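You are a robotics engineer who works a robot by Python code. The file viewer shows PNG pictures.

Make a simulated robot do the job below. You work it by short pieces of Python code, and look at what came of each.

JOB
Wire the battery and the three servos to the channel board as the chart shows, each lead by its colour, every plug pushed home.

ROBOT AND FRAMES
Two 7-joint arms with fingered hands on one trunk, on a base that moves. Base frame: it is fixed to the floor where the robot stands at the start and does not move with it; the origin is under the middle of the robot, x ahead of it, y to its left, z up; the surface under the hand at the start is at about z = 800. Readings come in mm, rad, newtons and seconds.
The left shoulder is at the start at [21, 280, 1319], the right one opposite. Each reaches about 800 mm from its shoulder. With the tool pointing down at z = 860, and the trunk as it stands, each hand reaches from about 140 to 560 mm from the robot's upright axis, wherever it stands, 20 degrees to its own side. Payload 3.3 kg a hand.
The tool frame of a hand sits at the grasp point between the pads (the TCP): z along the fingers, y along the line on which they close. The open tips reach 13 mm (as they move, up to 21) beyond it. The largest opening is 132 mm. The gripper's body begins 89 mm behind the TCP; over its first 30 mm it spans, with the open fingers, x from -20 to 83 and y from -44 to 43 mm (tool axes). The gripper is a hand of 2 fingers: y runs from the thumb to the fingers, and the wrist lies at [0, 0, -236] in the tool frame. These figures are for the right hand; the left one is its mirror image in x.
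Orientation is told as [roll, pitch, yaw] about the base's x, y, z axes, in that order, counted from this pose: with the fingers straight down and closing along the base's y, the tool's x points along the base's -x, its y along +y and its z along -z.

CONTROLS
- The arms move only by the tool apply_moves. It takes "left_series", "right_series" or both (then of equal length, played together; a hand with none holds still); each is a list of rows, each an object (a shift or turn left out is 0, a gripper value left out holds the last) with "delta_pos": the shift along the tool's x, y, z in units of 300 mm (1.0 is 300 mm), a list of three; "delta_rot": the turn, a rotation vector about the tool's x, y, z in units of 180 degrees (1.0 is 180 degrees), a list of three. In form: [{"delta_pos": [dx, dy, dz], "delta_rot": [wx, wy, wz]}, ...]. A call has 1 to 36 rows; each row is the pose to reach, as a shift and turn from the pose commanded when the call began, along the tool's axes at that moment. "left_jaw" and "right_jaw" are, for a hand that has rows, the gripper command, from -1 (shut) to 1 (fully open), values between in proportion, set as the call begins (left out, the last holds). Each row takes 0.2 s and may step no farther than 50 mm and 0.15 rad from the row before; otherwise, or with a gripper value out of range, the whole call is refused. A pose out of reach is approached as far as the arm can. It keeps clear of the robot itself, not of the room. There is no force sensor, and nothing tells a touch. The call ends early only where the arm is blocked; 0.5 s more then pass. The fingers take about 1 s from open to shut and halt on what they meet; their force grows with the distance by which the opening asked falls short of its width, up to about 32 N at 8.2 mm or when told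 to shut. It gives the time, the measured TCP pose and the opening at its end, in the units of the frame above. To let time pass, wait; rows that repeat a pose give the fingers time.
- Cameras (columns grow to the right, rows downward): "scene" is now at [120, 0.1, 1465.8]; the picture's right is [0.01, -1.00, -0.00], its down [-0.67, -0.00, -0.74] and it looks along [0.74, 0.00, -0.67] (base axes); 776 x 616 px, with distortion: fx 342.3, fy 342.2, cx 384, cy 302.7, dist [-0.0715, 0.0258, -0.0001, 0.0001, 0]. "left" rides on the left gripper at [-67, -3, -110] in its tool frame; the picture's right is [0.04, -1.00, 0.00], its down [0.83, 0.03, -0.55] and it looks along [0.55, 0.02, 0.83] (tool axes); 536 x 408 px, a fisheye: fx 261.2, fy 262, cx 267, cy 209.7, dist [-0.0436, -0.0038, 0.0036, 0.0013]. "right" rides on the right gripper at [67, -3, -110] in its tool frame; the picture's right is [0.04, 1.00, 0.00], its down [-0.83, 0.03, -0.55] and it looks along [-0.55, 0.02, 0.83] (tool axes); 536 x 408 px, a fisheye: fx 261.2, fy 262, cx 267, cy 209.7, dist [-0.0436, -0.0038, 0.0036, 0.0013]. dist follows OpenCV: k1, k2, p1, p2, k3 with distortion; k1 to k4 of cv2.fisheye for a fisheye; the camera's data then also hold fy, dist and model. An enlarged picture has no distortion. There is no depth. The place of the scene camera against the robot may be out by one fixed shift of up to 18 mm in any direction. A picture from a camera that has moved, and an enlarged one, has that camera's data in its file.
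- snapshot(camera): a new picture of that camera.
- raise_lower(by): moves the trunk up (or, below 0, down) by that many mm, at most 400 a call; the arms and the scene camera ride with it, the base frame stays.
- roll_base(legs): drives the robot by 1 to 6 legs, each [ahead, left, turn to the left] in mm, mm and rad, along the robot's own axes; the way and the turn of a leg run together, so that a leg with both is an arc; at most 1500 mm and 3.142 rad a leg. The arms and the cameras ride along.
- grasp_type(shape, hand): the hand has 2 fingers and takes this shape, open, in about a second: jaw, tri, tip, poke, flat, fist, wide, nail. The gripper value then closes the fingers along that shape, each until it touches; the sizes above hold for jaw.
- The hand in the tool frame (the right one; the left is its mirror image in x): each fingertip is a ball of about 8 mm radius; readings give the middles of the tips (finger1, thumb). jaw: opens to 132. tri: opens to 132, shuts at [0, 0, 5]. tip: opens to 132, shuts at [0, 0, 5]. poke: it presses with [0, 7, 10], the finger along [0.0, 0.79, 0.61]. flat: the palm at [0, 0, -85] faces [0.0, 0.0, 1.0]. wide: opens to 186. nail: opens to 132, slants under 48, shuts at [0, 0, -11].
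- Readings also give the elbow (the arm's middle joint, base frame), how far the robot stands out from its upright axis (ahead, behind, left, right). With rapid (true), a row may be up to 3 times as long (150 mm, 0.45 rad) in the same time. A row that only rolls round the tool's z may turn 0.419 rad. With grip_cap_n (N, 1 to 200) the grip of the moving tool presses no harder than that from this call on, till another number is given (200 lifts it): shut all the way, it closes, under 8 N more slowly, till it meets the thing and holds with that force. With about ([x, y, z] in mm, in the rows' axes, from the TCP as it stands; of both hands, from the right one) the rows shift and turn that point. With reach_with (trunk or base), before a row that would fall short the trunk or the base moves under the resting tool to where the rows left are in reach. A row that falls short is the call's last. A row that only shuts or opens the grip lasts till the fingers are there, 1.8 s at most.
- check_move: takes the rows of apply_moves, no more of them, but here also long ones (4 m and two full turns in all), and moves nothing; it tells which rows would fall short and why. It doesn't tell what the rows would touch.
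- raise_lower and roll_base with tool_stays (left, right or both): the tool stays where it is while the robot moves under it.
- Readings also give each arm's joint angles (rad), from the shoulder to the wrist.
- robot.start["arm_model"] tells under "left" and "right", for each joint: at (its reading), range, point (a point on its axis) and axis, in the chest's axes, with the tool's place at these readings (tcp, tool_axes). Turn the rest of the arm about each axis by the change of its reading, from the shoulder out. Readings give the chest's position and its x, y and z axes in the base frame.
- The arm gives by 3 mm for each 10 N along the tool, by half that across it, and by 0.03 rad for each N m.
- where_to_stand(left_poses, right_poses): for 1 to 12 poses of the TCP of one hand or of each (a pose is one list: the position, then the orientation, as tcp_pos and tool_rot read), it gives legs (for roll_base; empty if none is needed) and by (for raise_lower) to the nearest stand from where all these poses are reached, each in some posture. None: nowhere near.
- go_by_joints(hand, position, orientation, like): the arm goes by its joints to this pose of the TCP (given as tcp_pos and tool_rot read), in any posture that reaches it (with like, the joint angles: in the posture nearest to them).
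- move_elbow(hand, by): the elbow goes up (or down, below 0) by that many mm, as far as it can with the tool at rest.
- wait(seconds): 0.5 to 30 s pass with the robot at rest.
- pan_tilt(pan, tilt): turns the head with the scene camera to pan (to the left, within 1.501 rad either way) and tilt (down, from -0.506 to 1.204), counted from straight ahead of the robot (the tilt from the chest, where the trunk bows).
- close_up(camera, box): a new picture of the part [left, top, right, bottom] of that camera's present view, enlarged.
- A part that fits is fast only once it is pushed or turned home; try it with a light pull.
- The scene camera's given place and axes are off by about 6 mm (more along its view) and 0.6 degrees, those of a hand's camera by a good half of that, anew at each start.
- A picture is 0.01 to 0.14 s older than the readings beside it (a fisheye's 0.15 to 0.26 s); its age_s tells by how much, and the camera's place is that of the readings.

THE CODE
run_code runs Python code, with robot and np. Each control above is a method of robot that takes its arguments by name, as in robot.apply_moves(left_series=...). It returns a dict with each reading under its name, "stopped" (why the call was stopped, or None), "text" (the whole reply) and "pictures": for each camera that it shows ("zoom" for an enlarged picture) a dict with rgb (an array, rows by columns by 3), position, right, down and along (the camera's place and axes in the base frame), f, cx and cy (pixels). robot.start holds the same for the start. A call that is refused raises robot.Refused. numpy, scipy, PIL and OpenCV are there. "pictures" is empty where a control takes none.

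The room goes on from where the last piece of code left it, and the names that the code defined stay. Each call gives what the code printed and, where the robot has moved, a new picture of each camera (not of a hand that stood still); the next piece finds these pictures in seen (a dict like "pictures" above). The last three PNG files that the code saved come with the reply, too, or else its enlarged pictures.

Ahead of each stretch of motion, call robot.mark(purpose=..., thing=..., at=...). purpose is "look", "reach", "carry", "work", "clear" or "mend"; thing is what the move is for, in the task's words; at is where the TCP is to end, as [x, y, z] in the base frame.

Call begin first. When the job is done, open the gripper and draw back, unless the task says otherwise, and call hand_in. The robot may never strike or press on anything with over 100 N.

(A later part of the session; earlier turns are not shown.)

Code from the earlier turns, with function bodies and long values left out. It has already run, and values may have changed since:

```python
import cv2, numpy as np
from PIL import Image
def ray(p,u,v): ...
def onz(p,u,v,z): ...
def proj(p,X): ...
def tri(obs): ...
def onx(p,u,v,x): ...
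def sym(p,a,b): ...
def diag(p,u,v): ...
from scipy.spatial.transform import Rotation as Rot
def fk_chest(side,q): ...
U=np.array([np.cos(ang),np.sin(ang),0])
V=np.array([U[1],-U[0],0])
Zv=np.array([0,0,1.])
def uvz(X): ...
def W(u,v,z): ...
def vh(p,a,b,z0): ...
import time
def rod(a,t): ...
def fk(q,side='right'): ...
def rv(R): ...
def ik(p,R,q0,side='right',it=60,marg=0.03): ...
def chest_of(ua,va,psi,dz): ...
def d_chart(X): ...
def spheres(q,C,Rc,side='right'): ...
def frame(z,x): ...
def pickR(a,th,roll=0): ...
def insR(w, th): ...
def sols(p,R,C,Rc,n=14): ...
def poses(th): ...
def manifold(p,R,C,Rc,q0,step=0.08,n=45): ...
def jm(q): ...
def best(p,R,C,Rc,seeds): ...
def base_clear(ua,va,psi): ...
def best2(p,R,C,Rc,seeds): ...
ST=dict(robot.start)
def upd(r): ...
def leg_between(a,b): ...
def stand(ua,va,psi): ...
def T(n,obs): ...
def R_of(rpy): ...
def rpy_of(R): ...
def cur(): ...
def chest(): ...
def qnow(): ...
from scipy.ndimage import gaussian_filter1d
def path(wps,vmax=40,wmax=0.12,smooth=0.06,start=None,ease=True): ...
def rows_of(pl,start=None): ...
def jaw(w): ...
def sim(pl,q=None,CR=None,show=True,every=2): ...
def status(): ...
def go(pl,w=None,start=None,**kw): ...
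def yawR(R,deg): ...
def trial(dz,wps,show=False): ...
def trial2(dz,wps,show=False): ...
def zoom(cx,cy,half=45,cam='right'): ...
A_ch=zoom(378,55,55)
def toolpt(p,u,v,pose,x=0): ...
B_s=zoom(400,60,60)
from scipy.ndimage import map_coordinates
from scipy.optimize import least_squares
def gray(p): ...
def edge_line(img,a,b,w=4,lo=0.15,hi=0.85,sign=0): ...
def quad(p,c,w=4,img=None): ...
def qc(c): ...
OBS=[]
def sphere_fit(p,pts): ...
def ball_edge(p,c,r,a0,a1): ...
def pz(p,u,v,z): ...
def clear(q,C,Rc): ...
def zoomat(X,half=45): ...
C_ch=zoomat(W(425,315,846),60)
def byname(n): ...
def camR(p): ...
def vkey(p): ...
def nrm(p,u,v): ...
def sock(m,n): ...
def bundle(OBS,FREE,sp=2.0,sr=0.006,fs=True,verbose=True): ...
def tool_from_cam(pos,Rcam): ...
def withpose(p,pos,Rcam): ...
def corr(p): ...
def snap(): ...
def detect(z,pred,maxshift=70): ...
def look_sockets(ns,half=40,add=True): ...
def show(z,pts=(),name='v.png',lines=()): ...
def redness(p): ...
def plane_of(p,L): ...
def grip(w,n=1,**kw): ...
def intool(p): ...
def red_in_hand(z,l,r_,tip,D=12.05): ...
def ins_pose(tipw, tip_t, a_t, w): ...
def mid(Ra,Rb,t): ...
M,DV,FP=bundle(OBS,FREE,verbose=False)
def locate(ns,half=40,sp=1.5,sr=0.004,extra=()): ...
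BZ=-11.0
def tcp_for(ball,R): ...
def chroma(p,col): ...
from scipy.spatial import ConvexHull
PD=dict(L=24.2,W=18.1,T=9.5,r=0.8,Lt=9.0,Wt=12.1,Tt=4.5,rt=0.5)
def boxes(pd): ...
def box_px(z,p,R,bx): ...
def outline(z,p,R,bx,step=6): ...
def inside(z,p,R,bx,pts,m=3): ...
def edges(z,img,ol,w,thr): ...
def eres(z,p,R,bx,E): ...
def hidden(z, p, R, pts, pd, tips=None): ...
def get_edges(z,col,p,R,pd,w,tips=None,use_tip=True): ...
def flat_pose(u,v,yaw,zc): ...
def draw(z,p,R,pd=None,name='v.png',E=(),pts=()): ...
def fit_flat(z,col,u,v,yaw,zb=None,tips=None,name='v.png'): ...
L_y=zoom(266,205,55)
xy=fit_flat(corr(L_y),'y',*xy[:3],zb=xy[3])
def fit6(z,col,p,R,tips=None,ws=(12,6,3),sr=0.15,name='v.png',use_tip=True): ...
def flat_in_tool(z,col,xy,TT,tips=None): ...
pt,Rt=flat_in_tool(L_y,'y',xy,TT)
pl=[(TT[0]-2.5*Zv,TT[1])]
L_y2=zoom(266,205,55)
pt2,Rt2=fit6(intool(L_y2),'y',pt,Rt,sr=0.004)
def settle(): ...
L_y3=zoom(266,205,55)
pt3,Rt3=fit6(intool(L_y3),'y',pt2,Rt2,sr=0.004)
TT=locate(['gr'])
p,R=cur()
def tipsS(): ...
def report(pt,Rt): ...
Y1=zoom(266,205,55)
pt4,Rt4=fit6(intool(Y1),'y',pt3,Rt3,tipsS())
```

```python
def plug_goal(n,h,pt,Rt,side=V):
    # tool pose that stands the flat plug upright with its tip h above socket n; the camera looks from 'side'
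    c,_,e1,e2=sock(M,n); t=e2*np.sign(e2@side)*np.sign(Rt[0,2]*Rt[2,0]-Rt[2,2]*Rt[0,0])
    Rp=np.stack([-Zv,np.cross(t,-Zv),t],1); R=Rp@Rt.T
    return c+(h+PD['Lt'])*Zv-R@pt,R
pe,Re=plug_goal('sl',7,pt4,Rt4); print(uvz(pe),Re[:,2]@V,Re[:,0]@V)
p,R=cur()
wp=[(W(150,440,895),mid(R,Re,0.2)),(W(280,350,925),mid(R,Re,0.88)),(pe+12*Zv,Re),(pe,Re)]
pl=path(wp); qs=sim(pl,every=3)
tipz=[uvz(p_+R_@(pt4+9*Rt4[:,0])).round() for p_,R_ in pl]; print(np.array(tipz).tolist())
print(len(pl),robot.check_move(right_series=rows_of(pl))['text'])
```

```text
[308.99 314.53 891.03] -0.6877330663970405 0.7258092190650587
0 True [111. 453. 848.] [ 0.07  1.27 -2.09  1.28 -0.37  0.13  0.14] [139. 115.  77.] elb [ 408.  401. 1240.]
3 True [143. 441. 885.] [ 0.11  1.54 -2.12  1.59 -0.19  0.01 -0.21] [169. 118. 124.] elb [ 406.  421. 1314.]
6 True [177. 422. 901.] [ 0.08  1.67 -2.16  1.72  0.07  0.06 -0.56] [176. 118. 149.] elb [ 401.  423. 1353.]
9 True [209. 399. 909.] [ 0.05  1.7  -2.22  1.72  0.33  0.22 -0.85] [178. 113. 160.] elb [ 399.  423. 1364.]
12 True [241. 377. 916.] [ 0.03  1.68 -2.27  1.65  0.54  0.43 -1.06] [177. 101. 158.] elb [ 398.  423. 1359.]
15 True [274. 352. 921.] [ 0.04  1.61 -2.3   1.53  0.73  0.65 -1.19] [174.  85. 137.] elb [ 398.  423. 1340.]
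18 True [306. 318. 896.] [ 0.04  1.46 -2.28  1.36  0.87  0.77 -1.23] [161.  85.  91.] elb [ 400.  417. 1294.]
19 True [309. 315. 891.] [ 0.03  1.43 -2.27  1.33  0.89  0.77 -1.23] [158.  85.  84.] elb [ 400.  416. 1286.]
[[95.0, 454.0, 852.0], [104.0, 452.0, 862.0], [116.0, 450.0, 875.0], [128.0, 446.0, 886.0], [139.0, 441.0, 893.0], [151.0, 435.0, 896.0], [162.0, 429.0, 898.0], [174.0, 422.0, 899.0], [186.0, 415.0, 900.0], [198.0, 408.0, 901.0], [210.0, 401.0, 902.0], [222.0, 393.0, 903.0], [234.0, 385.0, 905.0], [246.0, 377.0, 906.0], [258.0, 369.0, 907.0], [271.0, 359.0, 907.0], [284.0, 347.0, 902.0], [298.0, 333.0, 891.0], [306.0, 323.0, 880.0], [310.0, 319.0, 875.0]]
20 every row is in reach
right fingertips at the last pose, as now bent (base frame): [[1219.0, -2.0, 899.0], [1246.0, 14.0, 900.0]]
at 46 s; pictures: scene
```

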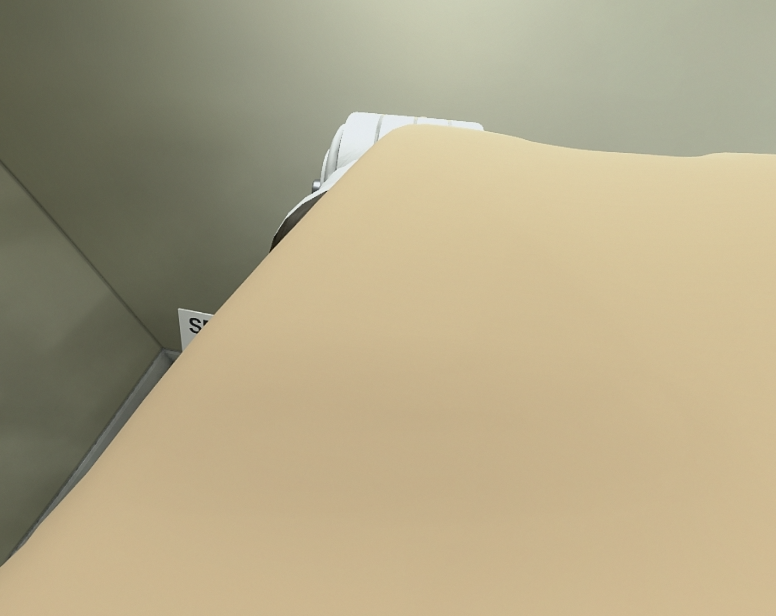

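```python
pe,Re=plug_goal('sl',9,pt4,Rt4)
wp=[(W(150,440,895),mid(R,Re,0.2)),(W(282,345,925),mid(R,Re,0.88)),(pe+12*Zv,Re),(pe,Re)]
r=go(path(wp)); settle(); status()
Y2=zoom(266,185,65)
pt5,Rt5=fit6(intool(Y2),'y',pt4,Rt4,tipsS()); report(pt5,Rt5)
```

```text
t 50.3 tcp [306.85 314.44 892.3 ] w 13.2 q [-0.04  1.44 -2.21  1.35  0.89  0.77 -1.26] elbow [ 400.  414. 1294.] clear [159.  87.  87.] tips [[-0.2, 13.8, -9.8], [0.0, -16.7, -12.0]]
t 50.8 tcp [307.82 314.24 894.  ] w 13.2 q [-0.04  1.44 -2.21  1.35  0.89  0.77 -1.26] elbow [ 400.  414. 1294.] clear [160.  87.  88.] tips [[-0.2, 13.8, -9.8], [0.0, -16.7, -12.0]]
fit6 n 56 39 med 0.18
ball in plug axes [-14.92   1.04   2.98] tilt 47.2 width axis in tool [ 0.01 -1.   -0.04]
at 51 s; pictures: scene, right, v.png
```

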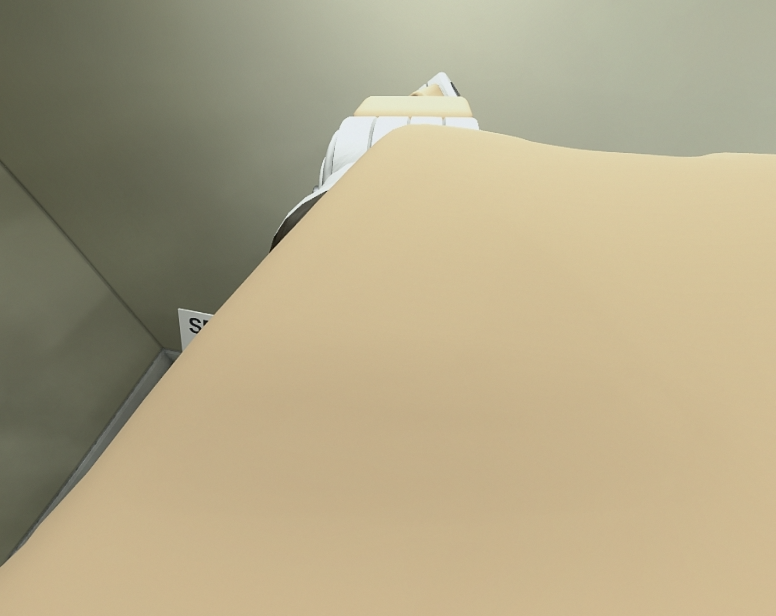

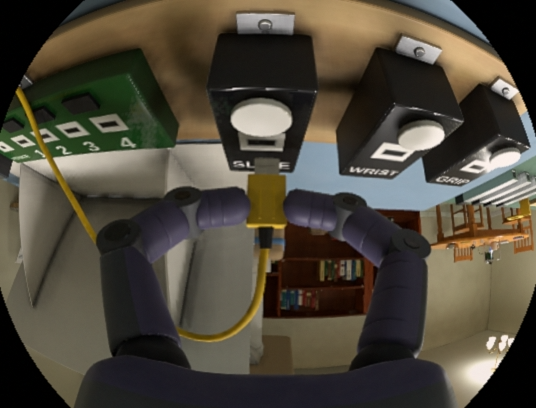

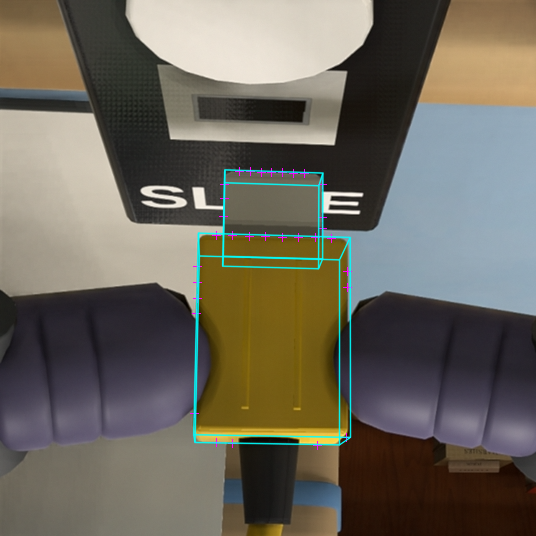

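```python
Cc=corr(C_ch); c,cs,e1,e2=sock(M,'c3')
pr=lambda z,c,a,b: proj(z,[c+su*a/2*e1+sv*b/2*e2 for su,sv in ((-1,1),(-1,-1),(1,-1),(1,1))])
for z,n in ((corr(C_ch),'c3'),(corr(C_ch),'c4'),(corr(A_ch),'c3'),(corr(A_ch),'c1')):
    c=sock(M,n)[0]
    for a,b in ((14.6,7.2),(12.8,5.2)):
        q_=quad(z,pr(z,c,a,b),1.6); X=np.array([onz(z,*p_,c[2]) for p_ in q_]); print(n,np.linalg.norm(X-np.roll(X,-1,0),axis=1),(X.mean(0)-c))
SL=(14.5,7.0)
def sock_edges(z,n,w):
    c,cs,e1,e2=sock(M,n); img=z['rgb'].astype(float).min(2); out=[]
    rects=[(M['a'],M['b'],1)]+([(SL[0],SL[1],-1)] if n not in('pw','bat') else [])
    for a,b,sg in rects:
        X=np.array([c+su*a/2*e1+sv*b/2*e2 for su,sv in ((-1,1),(-1,-1),(1,-1),(1,1))]); px=proj(z,X); cc=px.mean(0)
        for i in range(4):
            A,B=px[i],px[(i+1)%4]; l=np.linalg.norm(B-A); d=(B-A)/l; nn=np.array([d[1],-d[0]]); nn*=np.sign(nn@(A-cc))*sg
            ol=[(0,0,A+(B-A)*t,nn) for t in np.linspace(0.12,0.88,max(4,int(l/8)))]
            out+=[(X[i],X[(i+1)%4],e[2]) for e in edges(z,img,ol,w if sg>0 else min(w,3),6)]
    return out
def locate2(ns,init=None,half=45,sp=1.5,sr=0.004,wts=None):
    full=snap(); key=vkey(full); o0=np.array(full['position'],float); R0_=camR(full)
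    x=np.zeros(6)
    if init: locate(init); x=DV[key].copy()
    zs=[]
    for n in ns:
        px=proj(full,sock(M,n)[0])[0]; zs.append(zoom(px[0],px[1],half))
    for w in ((7,4,2.5) if init else (14,7,4,2.5)):
        DV[key]=x; EE=[sock_edges(corr(z),n,w) for z,n in zip(zs,ns)]
        def res(x):
            Rr=Rot.from_rotvec(x[3:]).as_matrix()@R0_; r=[x[:3]/sp,x[3:]/sr]
            for k,(z,E) in enumerate(zip(zs,EE)):
                if not E: continue
                zz=withpose(z,o0+x[:3],Rr); A=proj(zz,[e[0] for e in E]); B=proj(zz,[e[1] for e in E]); X=np.array([e[2] for e in E])
                d=(B-A)/np.linalg.norm(B-A,axis=1)[:,None]; r.append((d[:,0]*(X-A)[:,1]-d[:,1]*(X-A)[:,0])/(0.7 if k==0 else 1.5))
            return np.concatenate(r)
        s=least_squares(res,x,loss='cauchy',f_scale=max(1,w/3),x_scale='jac'); x=s.x
    DV[key]=x; c=corr(full); TT=tool_from_cam(c['position'],camR(c))
    print('cam corr',np.array([x[:3]@U,x[:3]@V,x[2]]),'mrad',1000*x[3:],'n',[len(e) for e in EE],'med',np.median(np.abs(s.fun)).round(2),'true tcp',uvz(TT[0]),'read',uvz(cur()[0]))
    zc=corr(zs[0]); show(zc,[e[2] for e in EE[0]][::2],'s.png',[(proj(zc,e[0])[0],proj(zc,e[1])[0]) for e in EE[0][::3]])
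    return TT
def offsets(n,TT,pt,Rt):
    c,_,e1,e2=sock(M,n); Rp=TT[1]@Rt; tip=TT[0]+TT[1]@pt+PD['Lt']*Rp[:,0]; d=tip-c
    wv=Rp[:,1]*np.sign(Rp[:,1]@e1)
    print('tip offset u,v,z',np.array([d@e1,d@e2,d[2]]),'lean deg u,v',np.degrees([Rp[:,0]@e1,Rp[:,0]@e2]),'yaw',np.degrees(np.arctan2(wv@e2,wv@e1)).round(1))
TT=locate2(['sl','c4','wr'],init=['c4','c3'])
offsets('sl',TT,pt5,Rt5); offsets('sl',TT,pt4,Rt4)
```

```text
c3 [ 6.57 14.47  6.52 14.15] [-0.13  0.1   0.  ]
c3 [ 5.72 13.21  5.7  13.52] [-0.09  0.39  0.  ]
c4 [ 6.56 14.5   6.54 14.1 ] [-0.13  0.11  0.  ]
c4 [ 5.77 13.19  5.69 13.53] [-0.17  0.35  0.  ]
c3 [ 6.41 13.94  6.37 14.18] [-0.04  0.11  0.  ]
c3 [ 5.79 13.11  5.8  13.34] [-0.37  0.04  0.  ]
c1 [ 6.31 13.83  6.27 14.08] [-0.11  0.09  0.  ]
c1 [ 5.82 13.19  5.82 13.46] [-0.3   0.08  0.  ]
c4 score 1200 refine 3.5 shift [-11.7 -23. ]
c3 score 1200 refine 4.7 shift [ -8.4 -16.3]
cam corr [-1.84 -1.07  3.13] mrad [ 0.47  1.46 -1.66] rms px 0.15
true tcp [305.59 311.23 893.25] read [307.82 314.24 894.  ]
cam corr [-1.76 -1.06  2.51] mrad [ 3.76  3.13 -2.85] n [90, 85, 91] med 0.25 true tcp [305.83 311.11 893.08] read [307.82 314.24 894.  ]
tip offset u,v,z [-2.84 -1.8   8.55] lean deg u,v [1.1  3.75] yaw 2.6
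tip offset u,v,z [-3.15 -3.41  9.05] lean deg u,v [ 0.07 -0.01] yaw 0.0
at 51 s; pictures: s.png
```

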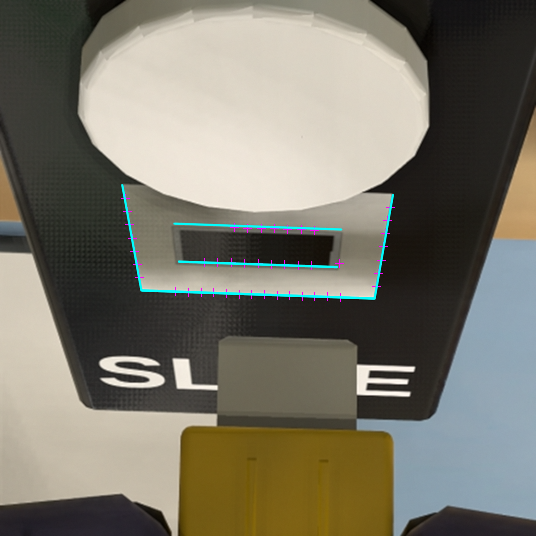

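```python
SL=(14.3,6.6)
pe,Re=plug_goal('sl',2.5,pt5,Rt5)
pl=path([(pe,Re)],vmax=5,wmax=0.05,start=TT,ease=False)
r=go(pl,start=TT,grip_cap_n=18); settle()
TT=locate2(['sl','c4','wr'],init=['c4','c3'])
Y3=zoom(266,195,48)
pt6,Rt6=fit6(intool(Y3),'y',pt5,Rt5,tipsS(),ws=(8,4,3)); report(pt6,Rt6)
offsets('sl',TT,pt6,Rt6)
```

```text
t 51.6 tcp [308.61 317.61 886.1 ] w 13.2 q [-0.08  1.38 -2.15  1.2   0.94  0.88 -1.16] elbow [ 399.  408. 1272.] clear [152.  74.  73.] tips [[0.4, 13.0, -11.1], [0.0, -16.0, -11.3]]
c4 score 1198 refine 4.1 shift [-36.7 -44.6]
c3 score 1200 refine 4.6 shift [-28.7 -32.4]
cam corr [-4.11 -2.05  4.83] mrad [3.02 0.72 0.48] rms px 0.13
true tcp [307.79 314.38 887.55] read [308.8 317.5 886.3]
cam corr [-4.02 -1.12  2.94] mrad [15.52  8.8   0.3 ] n [51, 90, 74] med 0.43 true tcp [307.91 314.91 887.53] read [308.8 317.5 886.3]
fit6 n 61 64 med 0.31
ball in plug axes [-14.61   1.15   2.07] tilt 50.1 width axis in tool [ 0.   -1.   -0.01]
tip offset u,v,z [-1.26  3.08  3.01] lean deg u,v [-0.77  2.32] yaw -1.6
at 52 s; pictures: scene, right, s.png, v.png
```

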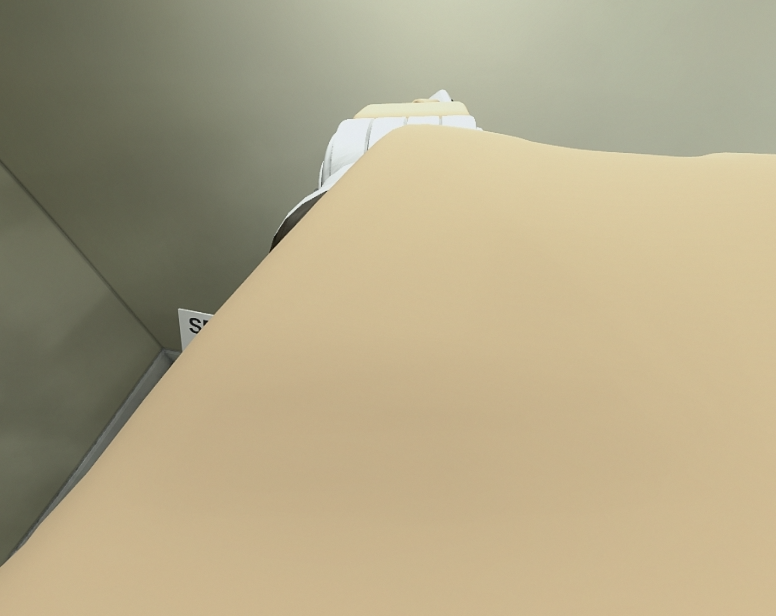

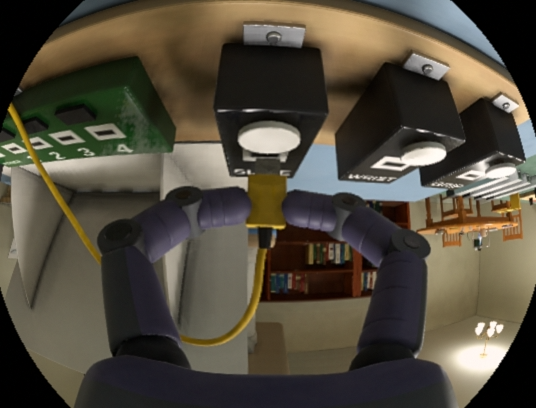

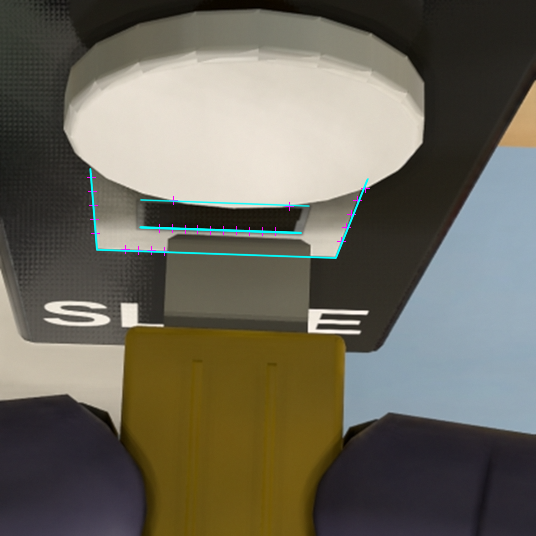

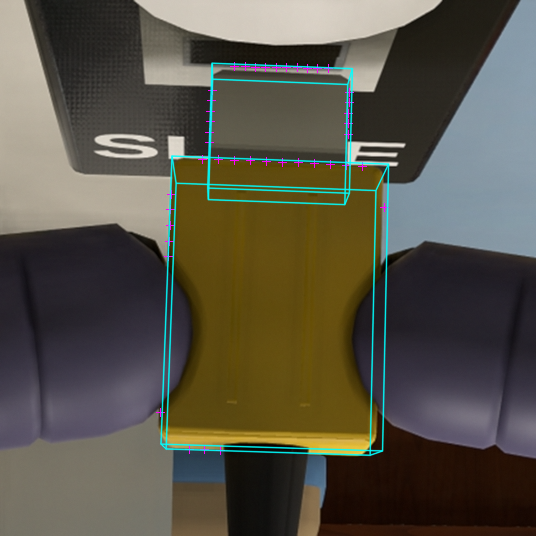

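```python
def lin(z): return cv2.GaussianBlur(np.sqrt(z['rgb'].astype(float)/255)*255,(0,0),0.7)
def cedges(z,img,ol,w,thr=2.0):
    s=np.arange(-w-3,w+3.01,0.5); out=[]
    for i,j,c,n in ol:
        t=np.array([-n[1],n[0]]); xy=c[None]+s[:,None]*n
        if xy.min()<2 or xy.max()>533: continue
        v=np.mean([[map_coordinates(img[...,k],[xy[:,1]+o*t[1],xy[:,0]+o*t[0]],order=1) for k in range(3)] for o in(-1.5,0,1.5)],0)
        g=np.linalg.norm(np.gradient(gaussian_filter1d(v,1.5,axis=1,mode='nearest'),axis=1),axis=0)*2
        gw=g*np.exp(-0.5*(s/w)**2)*(np.abs(s)<=w); k=gw.argmax()
        k=max(k-2,0)+g[max(k-2,0):k+3].argmax()
        if g[k]<thr or k<4 or k>len(s)-5: continue
        m=(g>0.55*g[k])&(np.abs(s-s[k])<2.6); out.append((i,j,c+n*(s[m]@g[m]/g[m].sum())))
    return out
def get_edges(z,col,p,R,pd,w,tips=None,use_tip=True):
    B=boxes(pd); ol=outline(z,p,R,B['body'],4); h=hidden(z,p,R,[o[2] for o in ol],pd,tips); ol=[o for o,x in zip(ol,h) if not x]
    img=lin(z); Et=[]
    Eb=cedges(z,img,ol,w) if w<8 else edges(z,cv2.GaussianBlur(chroma(z,col),(0,0),0.8),ol,w,4)
    if use_tip:
        ol=outline(z,p,R,B['tip'],4); h=inside(z,p,R,B['body'],[o[2] for o in ol],4); ol=[o for o,x in zip(ol,h) if not x]
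        Et=cedges(z,img,ol,w)
    return Eb,Et
def big(z,p=None,R=None,name='b.png',k=2,E=()):
    im=cv2.resize((np.power(z['rgb']/255,0.6)*255).astype(np.uint8),None,fx=k,fy=k,interpolation=cv2.INTER_CUBIC)
    if p is not None:
        for bx in boxes(PD).values():
            for o in outline(z,p,R,bx,7): cv2.circle(im,tuple(int(round(((x+0.5)*k-0.5)*16)) for x in o[2]),16,(255,0,255),-1,cv2.LINE_AA,4)
    Image.fromarray(im).save(name)
def tipsS(): return [(np.array(t,float)*[0,1,1],8.2) for t in ST['right_fingertips']]
for nm,z,p_,R_ in (('L3',L_y3,pt3,Rt3),('Y1',Y1,pt4,Rt4),('Y2',Y2,pt5,Rt5),('Y3',Y3,pt5,Rt5)):
    a_,b_=fit6(intool(z),'y',p_,R_,tipsS() if nm!='L3' else None,ws=(6,4,2.5)); report(a_,b_); print('  tip',a_+9*b_[:,0])
pt6,Rt6=a_,b_
big(intool(Y3),pt6,Rt6)
```

```text
fit6 n 175 58 med 0.19
ball in plug axes [-15.1    1.8    3.31] tilt 41.9 width axis in tool [-0.01 -1.   -0.  ]
  tip [13.65  0.19  8.94]
fit6 n 100 61 med 0.12
ball in plug axes [-14.77   0.92   3.18] tilt 43.4 width axis in tool [-0. -1. -0.]
  tip [14.03 -0.67  8.26]
fit6 n 82 50 med 0.17
ball in plug axes [-15.15   1.04   3.33] tilt 47.3 width axis in tool [ 0.   -1.   -0.03]
  tip [15.49 -0.96  7.65]
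fit6 n 117 73 med 0.19
ball in plug axes [-15.01   0.95   3.1 ] tilt 46.8 width axis in tool [ 0.   -1.    0.01]
  tip [15.39 -0.37  7.48]
at 52 s; pictures: v.png, b.png
```

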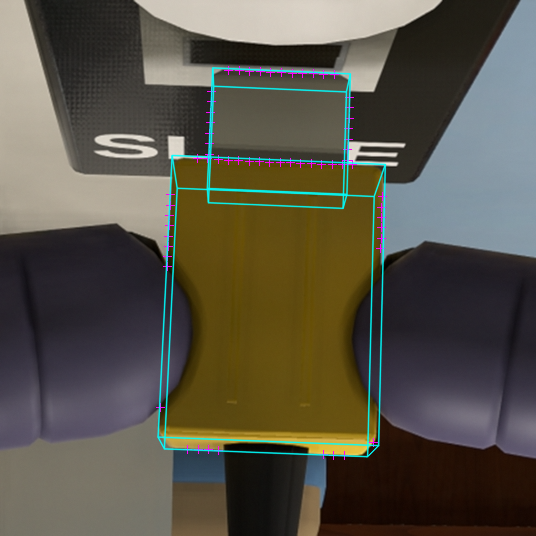

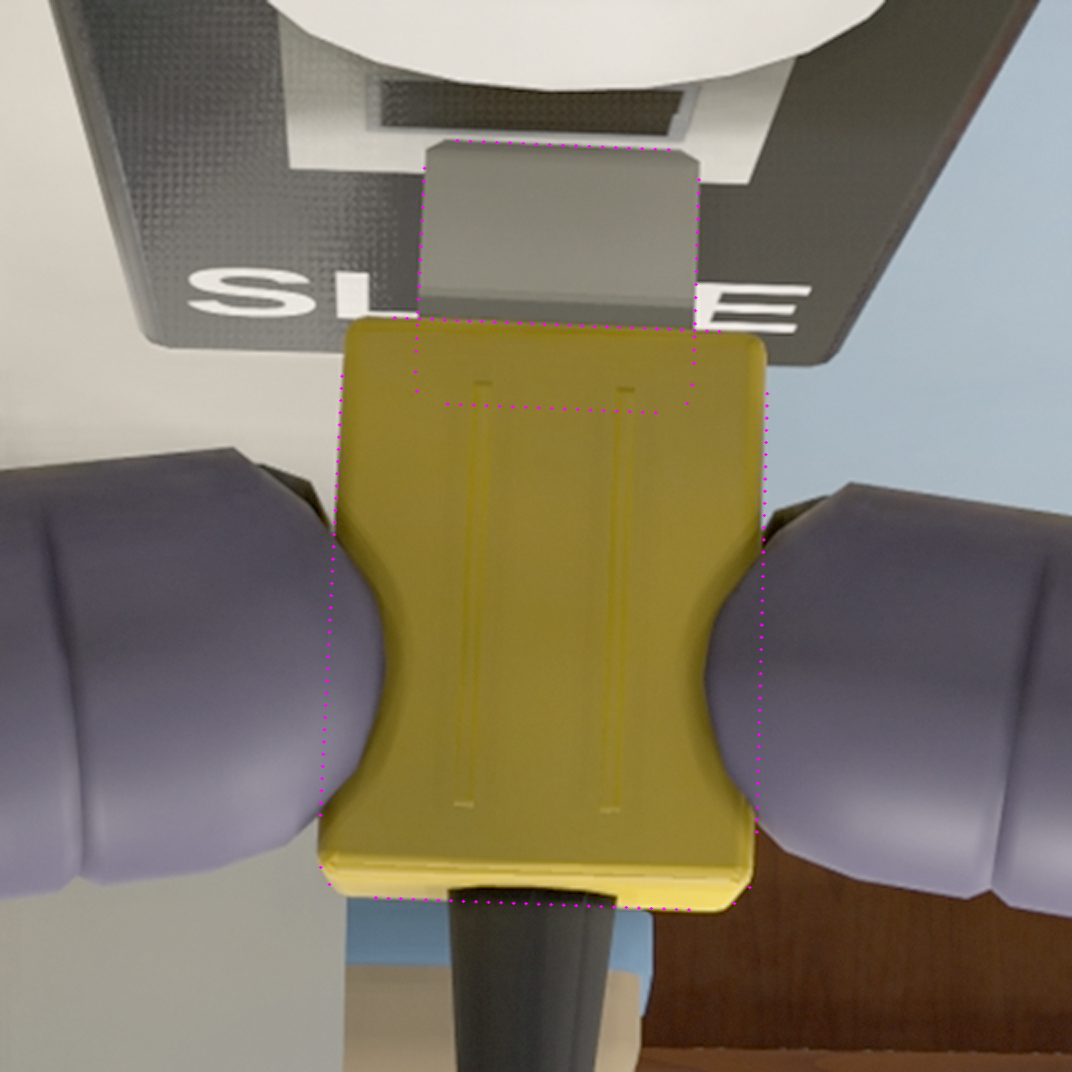

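```python
def sock_edges(z,n,w):
    c,cs,e1,e2=sock(M,n); img=z['rgb'].astype(float).min(2); out=[]
    rects=[(M['a'],M['b'],1)]+([(SL[0],SL[1],-1)] if n not in('pw','bat') else [])
    horn=None
    if n in('sl','wr','gr'):
        ring=[c+e2*HORN[0]+Zv*h+HORN[2]*(np.cos(t)*e1+np.sin(t)*e2) for t in np.linspace(0,6.28,24) for h in (HORN[1]-3,HORN[1])]
        px=proj(z,ring); horn=px[ConvexHull(px).vertices].astype(np.float32)
    for a,b,sg in rects:
        X=np.array([c+su*a/2*e1+sv*b/2*e2 for su,sv in ((-1,1),(-1,-1),(1,-1),(1,1))]); px=proj(z,X); cc=px.mean(0)
        for i in range(4):
            A,B=px[i],px[(i+1)%4]; l=np.linalg.norm(B-A); d=(B-A)/l; nn=np.array([d[1],-d[0]]); nn*=np.sign(nn@(A-cc))*sg
            ol=[(0,0,A+(B-A)*t,nn) for t in np.linspace(0.12,0.88,max(4,int(l/8)))]
            if horn is not None: ol=[o for o in ol if cv2.pointPolygonTest(horn,(float(o[2][0]),float(o[2][1])),True)<-6]
            if INHAND is not None:
                zt_=intool(z)
                for bx in boxes(PD).values():
                    if ol: h=inside(zt_,*INHAND,bx,[o[2] for o in ol],5); ol=[o for o,x in zip(ol,h) if not x]
            out+=[(X[i],X[(i+1)%4],e[2]) for e in edges(z,img,ol,w if sg>0 else min(w,3),4)]
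    return out
Xh=onz(corr(B_s),91,441,sock(M,'sl')[0][2]+6); print(uvz(Xh)-uvz(sock(M,'sl')[0]))
HORN=(19.5,6.0,11.5); INHAND=(pt6,Rt6)
TT=locate2(['sl','c4','c3','wr'],init=['c4','c3'])
offsets('sl',TT,pt6,Rt6)
```

```text
[ 0.46 28.83  6.  ]
c4 score 1190 refine 4.1 shift [-36.7 -44.6]
c3 score 1200 refine 3.5 shift [-28.7 -32.4]
cam corr [-4.15 -2.06  4.89] mrad [2.72 0.43 0.34] rms px 0.19
true tcp [307.77 314.39 887.55] read [308.8 317.5 886.3]
cam corr [-4.23 -2.23  4.59] mrad [ 4.02  1.34 -1.53] n [11, 92, 73, 44] med 0.17 true tcp [307.92 314.16 887.45] read [308.8 317.5 886.3]
tip offset u,v,z [-1.38  0.19  2.72] lean deg u,v [-1.35 -0.13] yaw -2.1
at 52 s; pictures: s.png
```

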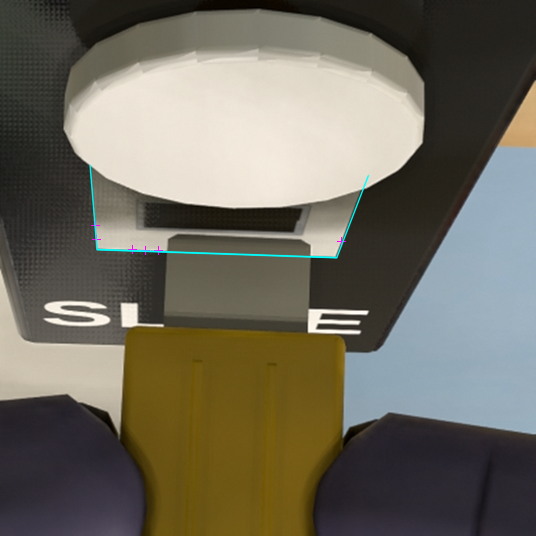

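```python
HORN=(22,8.0,11)
def tame(Rt,k=0.4):
    # the roll about the plug's axis is weakly seen: pull it toward the pinch line
    a=Rt[:,0]; y=np.array([0,np.sign(Rt[1,1]),0.]); y-=a*(y@a); y/=np.linalg.norm(y); y=k*Rt[:,1]+(1-k)*y; y/=np.linalg.norm(y)
    return np.stack([a,y,np.cross(a,y)],1)
Rt6=tame(Rt6)
robot.mark(purpose='work',thing='yellow lead plug into SLIDE',at=[float(x) for x in plug_goal('sl',-9,pt6,Rt6)[0]])
pl=[plug_goal('sl',h,pt6,Rt6) for h in (2.3,1.2,-0.5,-2.3,-4)]
r=go(pl,start=TT); settle()
TT=locate2(['c4','c3','wr'],init=['c4','c3'])
Y4=zoom(266,195,48)
pt7,Rt7=fit6(intool(Y4),'y',pt6,Rt6,tipsS(),ws=(6,4,2.5),use_tip=False); report(pt7,Rt7)
offsets('sl',TT,pt7,Rt7); big(intool(Y4),pt7,Rt7)
```

```text
t 53.5 tcp [311.56 316.19 882.9 ] w 13.2 q [-0.22  1.33 -2.05  1.11  1.06  0.87 -1.06] elbow [ 385.  405. 1258.] clear [147.  73.  68.] tips [[-0.1, 14.7, -10.7], [0.8, -15.2, -11.9]]
c4 score 1200 refine 5.2 shift [-30.4 -28. ]
c3 score 1200 refine 7.4 shift [-24.  -20.6]
Traceback (most recent call last):
  File "code63", line 11, in <module>
    TT=locate2(['c4','c3','wr'],init=['c4','c3'])
  File "code59", line 22, in locate2
    if init: locate(init); x=DV[key].copy()
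             ~~~~~~^^^^^^
  File "code49", line 4, in locate
    p=oo[0][1]; o0=np.array(p['position'],float); R0_=camR(p)
      ~~^^^
IndexError: list index out of range
at 54 s; pictures: scene, right, 179_zoom.png, 180_zoom.png
```

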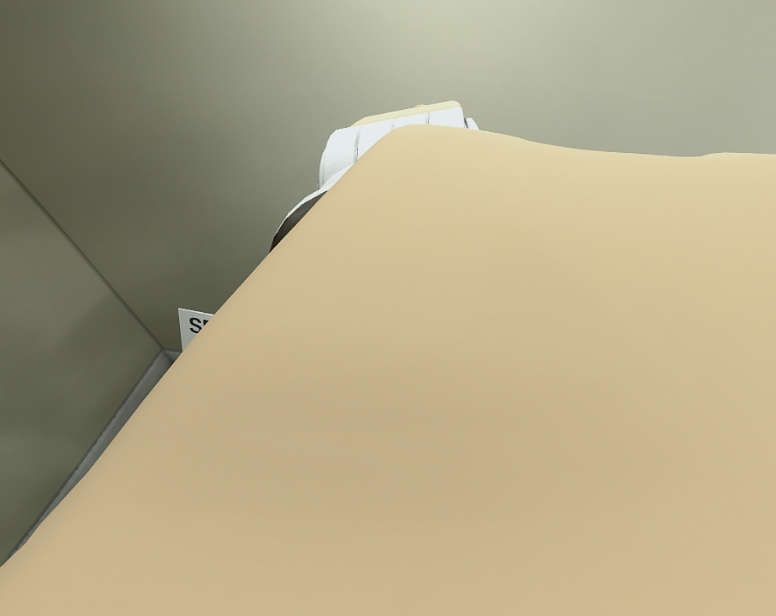

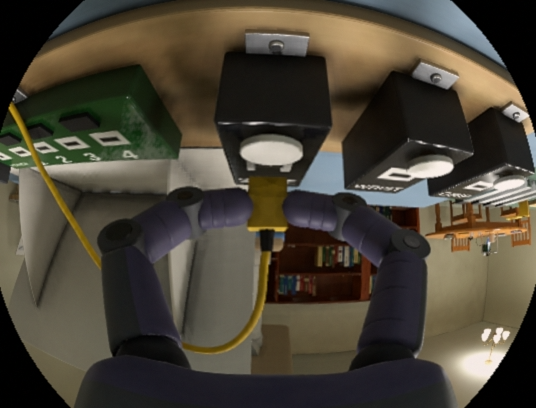

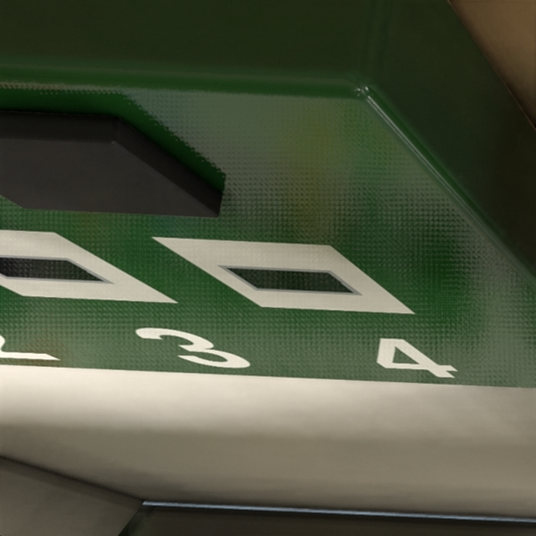

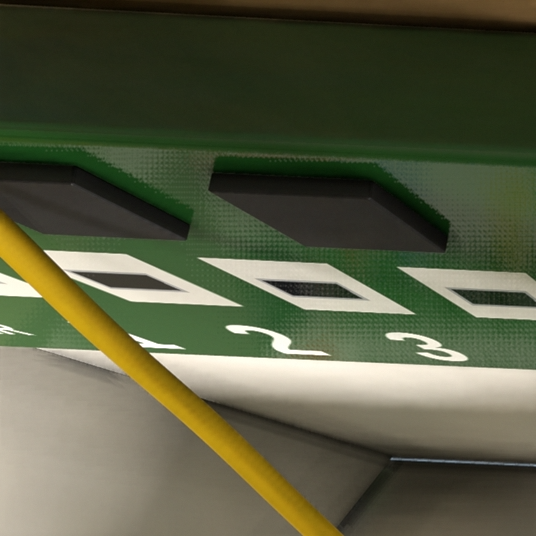

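```python
def look_sockets(ns,half=40,add=True):
    full=snap(); out=[]
    for n in ns:
        c,cs,_,_=sock(M,n); px=proj(full,c)[0]
        if not(8<px[0]<528 and 8<px[1]<400): print(n,'outside',px); continue
        h=max(half,np.abs(proj(full,cs)-px).max()+18)
        z=zoom(px[0],px[1],h); pred=proj(z,cs); cq,sc,dv=detect(z,pred)
        if sc>700 and dv<12: out.append((n,z,cur(),cq))
        else: print(n,'rejected',round(sc),round(dv,1))
    if add: OBS.extend(out)
    return out
TT=locate2(['c4','c3','wr'],init=['c4','c3'])
Y4=zoom(266,195,48)
pt7,Rt7=fit6(intool(Y4),'y',pt6,Rt6,tipsS(),ws=(6,4,2.5),use_tip=False); report(pt7,Rt7)
offsets('sl',TT,pt7,Rt7); big(intool(Y4),pt7,Rt7)
```

```text
cam corr [-3.3  -1.85  2.8 ] mrad [ 0.94 -0.1   0.11] rms px 0.17
true tcp [309.67 314.42 882.23] read [311.56 316.19 882.9 ]
cam corr [-3.39 -2.08  2.71] mrad [ 1.01 -0.6  -1.36] n [90, 73, 52] med 0.29 true tcp [309.77 314.18 882.11] read [311.56 316.19 882.9 ]
fit6 n 114 0 med 0.21
ball in plug axes [-15.4    0.53   4.88] tilt 47.5 width axis in tool [ 0.02 -1.   -0.07]
tip offset u,v,z [ 1.14 -1.16 -2.96] lean deg u,v [2.23 0.76] yaw 3.9
at 54 s; pictures: s.png, v.png, b.png
```

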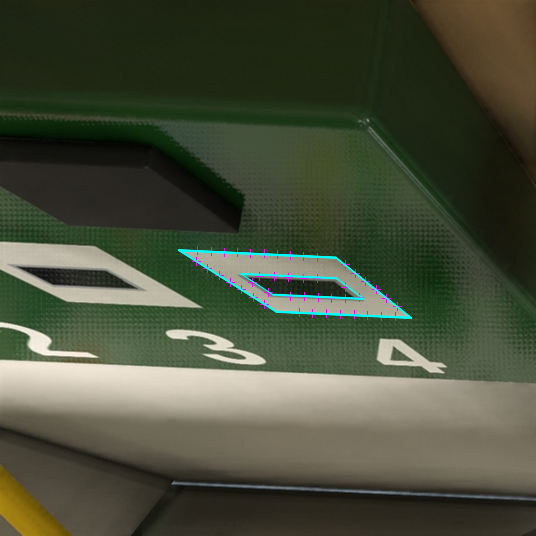

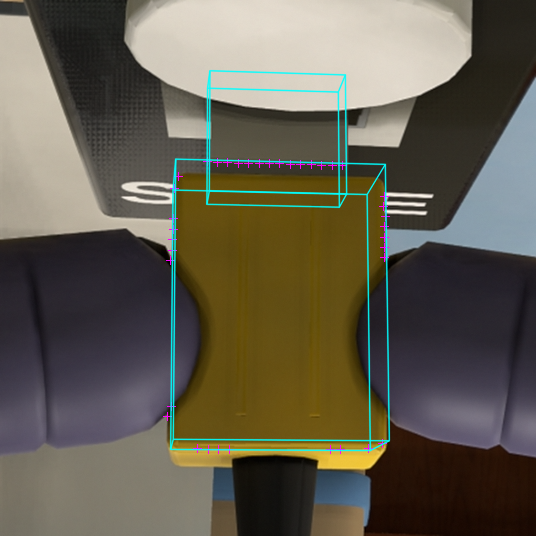

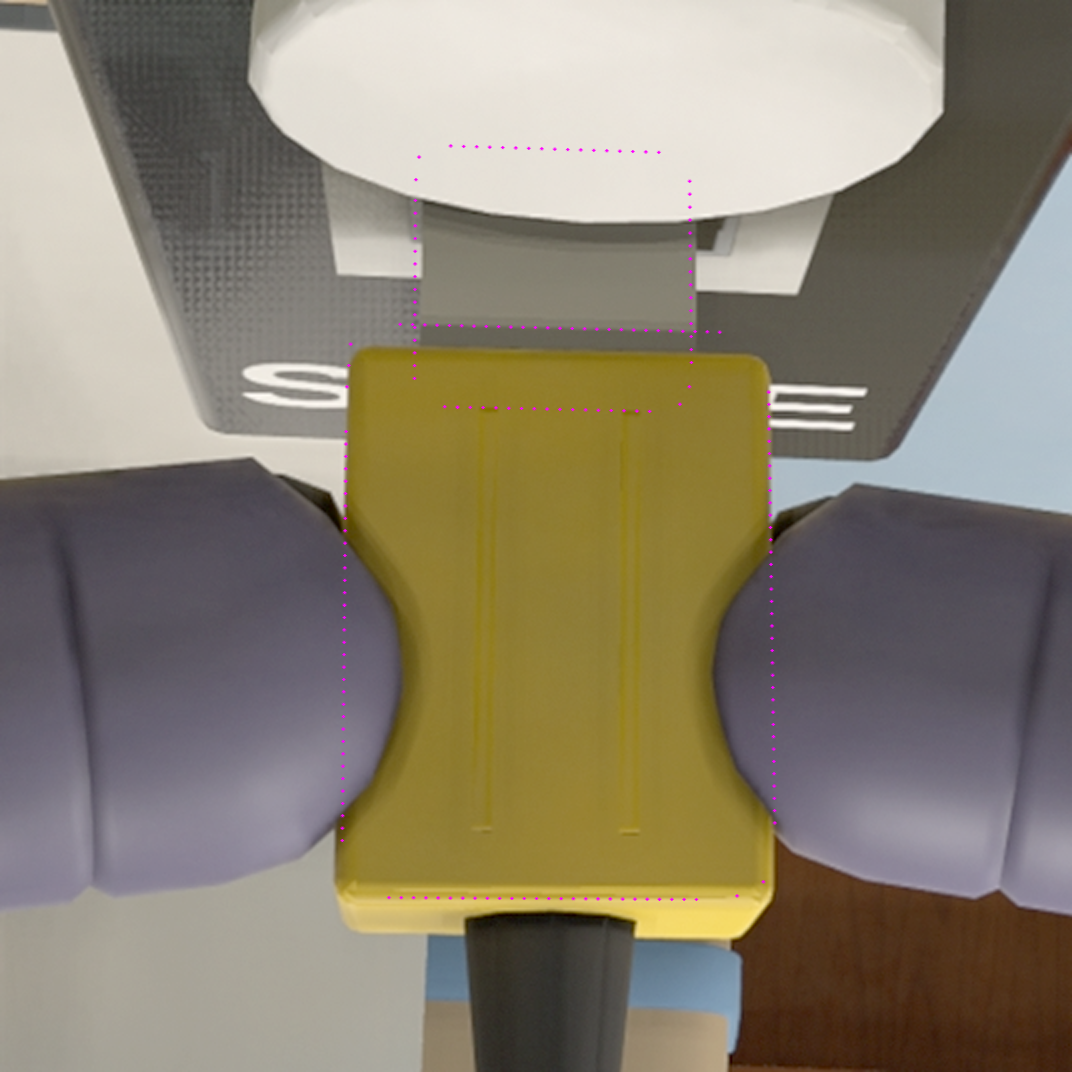

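```python
pt7,Rt7=fit6(intool(Y4),'y',pt6-1.2*Rt6[:,0],Rt6,tipsS(),ws=(7,4,2.5),use_tip=False); report(pt7,Rt7)
offsets('sl',TT,pt7,Rt7)
Y4b=zoom(268,170,30); zc=corr(Y4b); c,cs,e1,e2=sock(M,'sl')
big(intool(Y4b),pt7,Rt7)
X=np.array([c+su*SL[0]/2*e1+sv*SL[1]/2*e2 for su,sv in ((-1,1),(-1,-1),(1,-1),(1,1))]); a_=proj(zc,X); b_=proj(zc,cs)
show(zc,[],'s.png',[(a_[i],a_[(i+1)%4]) for i in range(4)]+[(b_[i],b_[(i+1)%4]) for i in range(4)])
```

```text
fit6 n 119 0 med 0.16
ball in plug axes [-14.26   0.23   3.3 ] tilt 41.5 width axis in tool [-0.01 -1.   -0.02]
tip offset u,v,z [ 0.81 -2.01 -1.37] lean deg u,v [ 1.53 -5.31] yaw 0.7
at 54 s; pictures: v.png, b.png, s.png
```

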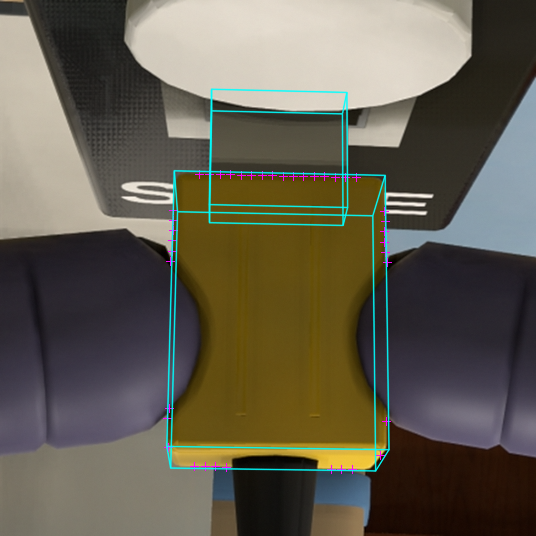

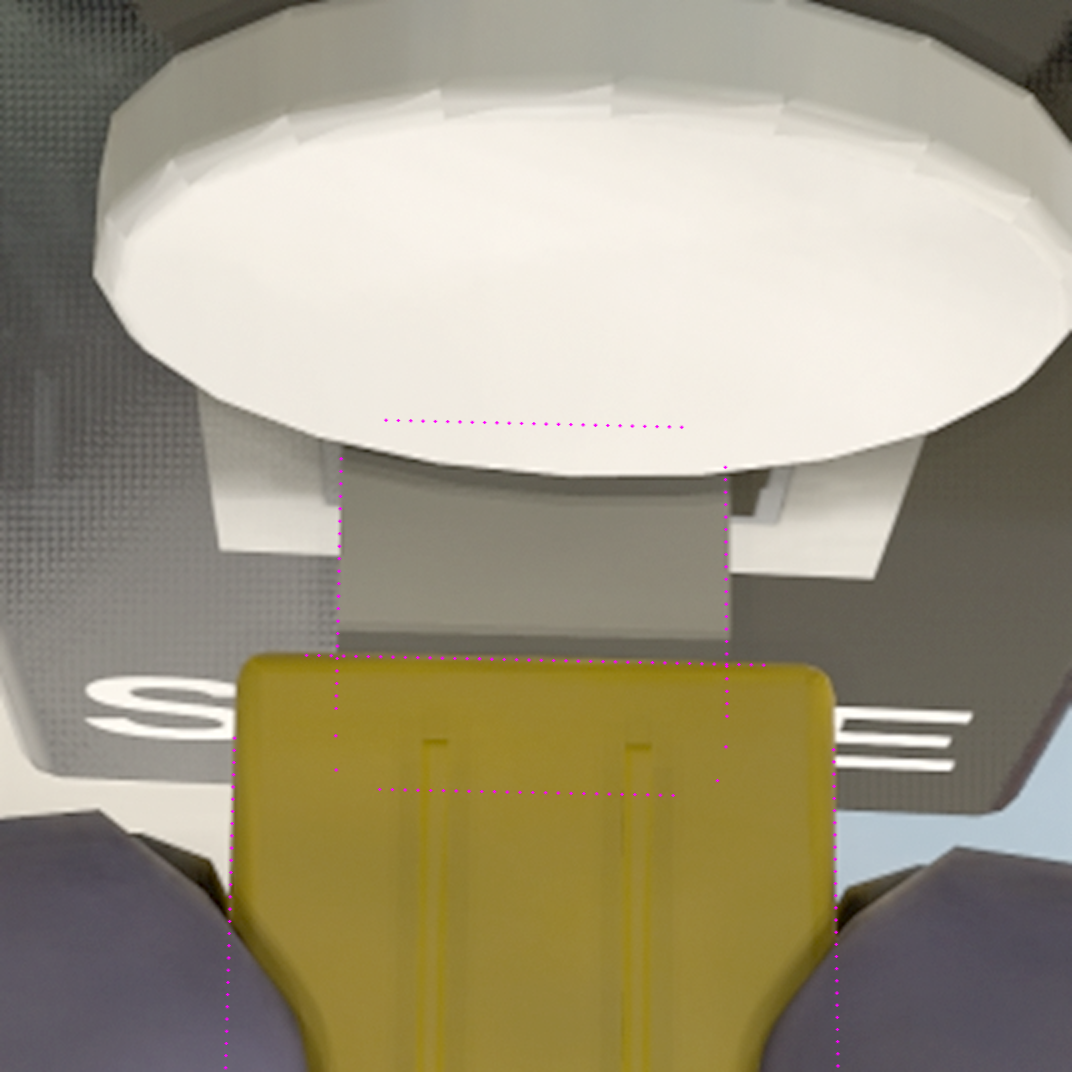

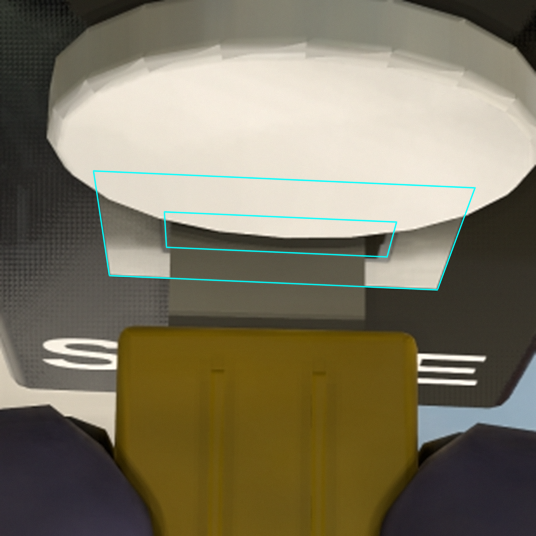

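```python
PD.update(L=24.14,W=18.11,T=10.06,Lt=9.05,Wt=12.07,Tt=4.55)
def lin(z): return cv2.GaussianBlur(z['rgb'].astype(float),(0,0),0.7)
a_,b_=fit6(intool(Y3),'y',pt6,Rt6,tipsS(),ws=(4,2.5)); print(a_+9*b_[:,0]-(pt6+9*Rt6[:,0]))
pt7,Rt7=fit6(intool(Y4),'y',pt7,Rt7,tipsS(),ws=(4,2.5),use_tip=False); report(pt7,Rt7)
offsets('sl',TT,pt7,Rt7)
Rt7=tame(Rt7)
pe,Re=plug_goal('sl',-1.2,pt7,Rt7)
pl=path([(pe,Re)],vmax=1.2,wmax=0.035,start=TT,ease=False); print(len(pl),uvz(pe)-uvz(TT[0]))
r=go(pl,start=TT); settle()
def check(n,col,p,R,socks,init,use_tip=False,ws=(7,4,2.5)):
    global INHAND
    z=zoom(266,195,48); p,R=fit6(intool(z),col,p,R,tipsS(),ws=ws,use_tip=use_tip); report(p,R); INHAND=(p,R)
    TT=locate2(socks,init=init); offsets(n,TT,p,R); big(intool(z),p,R); return TT,p,R
TT,pt8,Rt8=check('sl','y',pt7,Rt7,['c4','c3','wr'],['c4','c3'])
```

```text
fit6 n 122 73 med 0.13
[-0.09  0.03  0.17]
fit6 n 120 0 med 0.16
ball in plug axes [-14.02   0.18   2.95] tilt 43.8 width axis in tool [-0.01 -1.   -0.02]
tip offset u,v,z [ 0.81 -0.74 -1.38] lean deg u,v [ 1.45 -3.03] yaw 0.6
2 [-0.46 -0.06 -0.04]
t 54.8 tcp [310.95 316.03 880.6 ] w 12.4 q [-0.03  1.4  -2.19  1.28  0.87  0.81 -1.21] elbow [ 401.  411. 1277.] clear [155.  83.  74.] tips [[-0.1, 14.7, -10.7], [0.8, -15.2, -11.9]]
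fit6 n 119 0 med 0.18
ball in plug axes [-14.19   0.16   2.98] tilt 42.9 width axis in tool [-0.   -1.   -0.02]
cam corr [-2.13 -1.71  2.08] mrad [ 0.92 -0.16 -1.61] rms px 0.22
true tcp [309.57 314.06 881.02] read [310.98 316.17 880.5 ]
cam corr [-2.11 -1.9   2.11] mrad [ 0.34 -0.44 -2.4 ] n [90, 73, 55] med 0.3 true tcp [309.69 313.88 880.96] read [310.98 316.17 880.5 ]
tip offset u,v,z [ 0.3  -0.66 -2.44] lean deg u,v [-0.32 -0.97] yaw 0.5
at 55 s; pictures: scene, right, v.png, s.png, b.png
```

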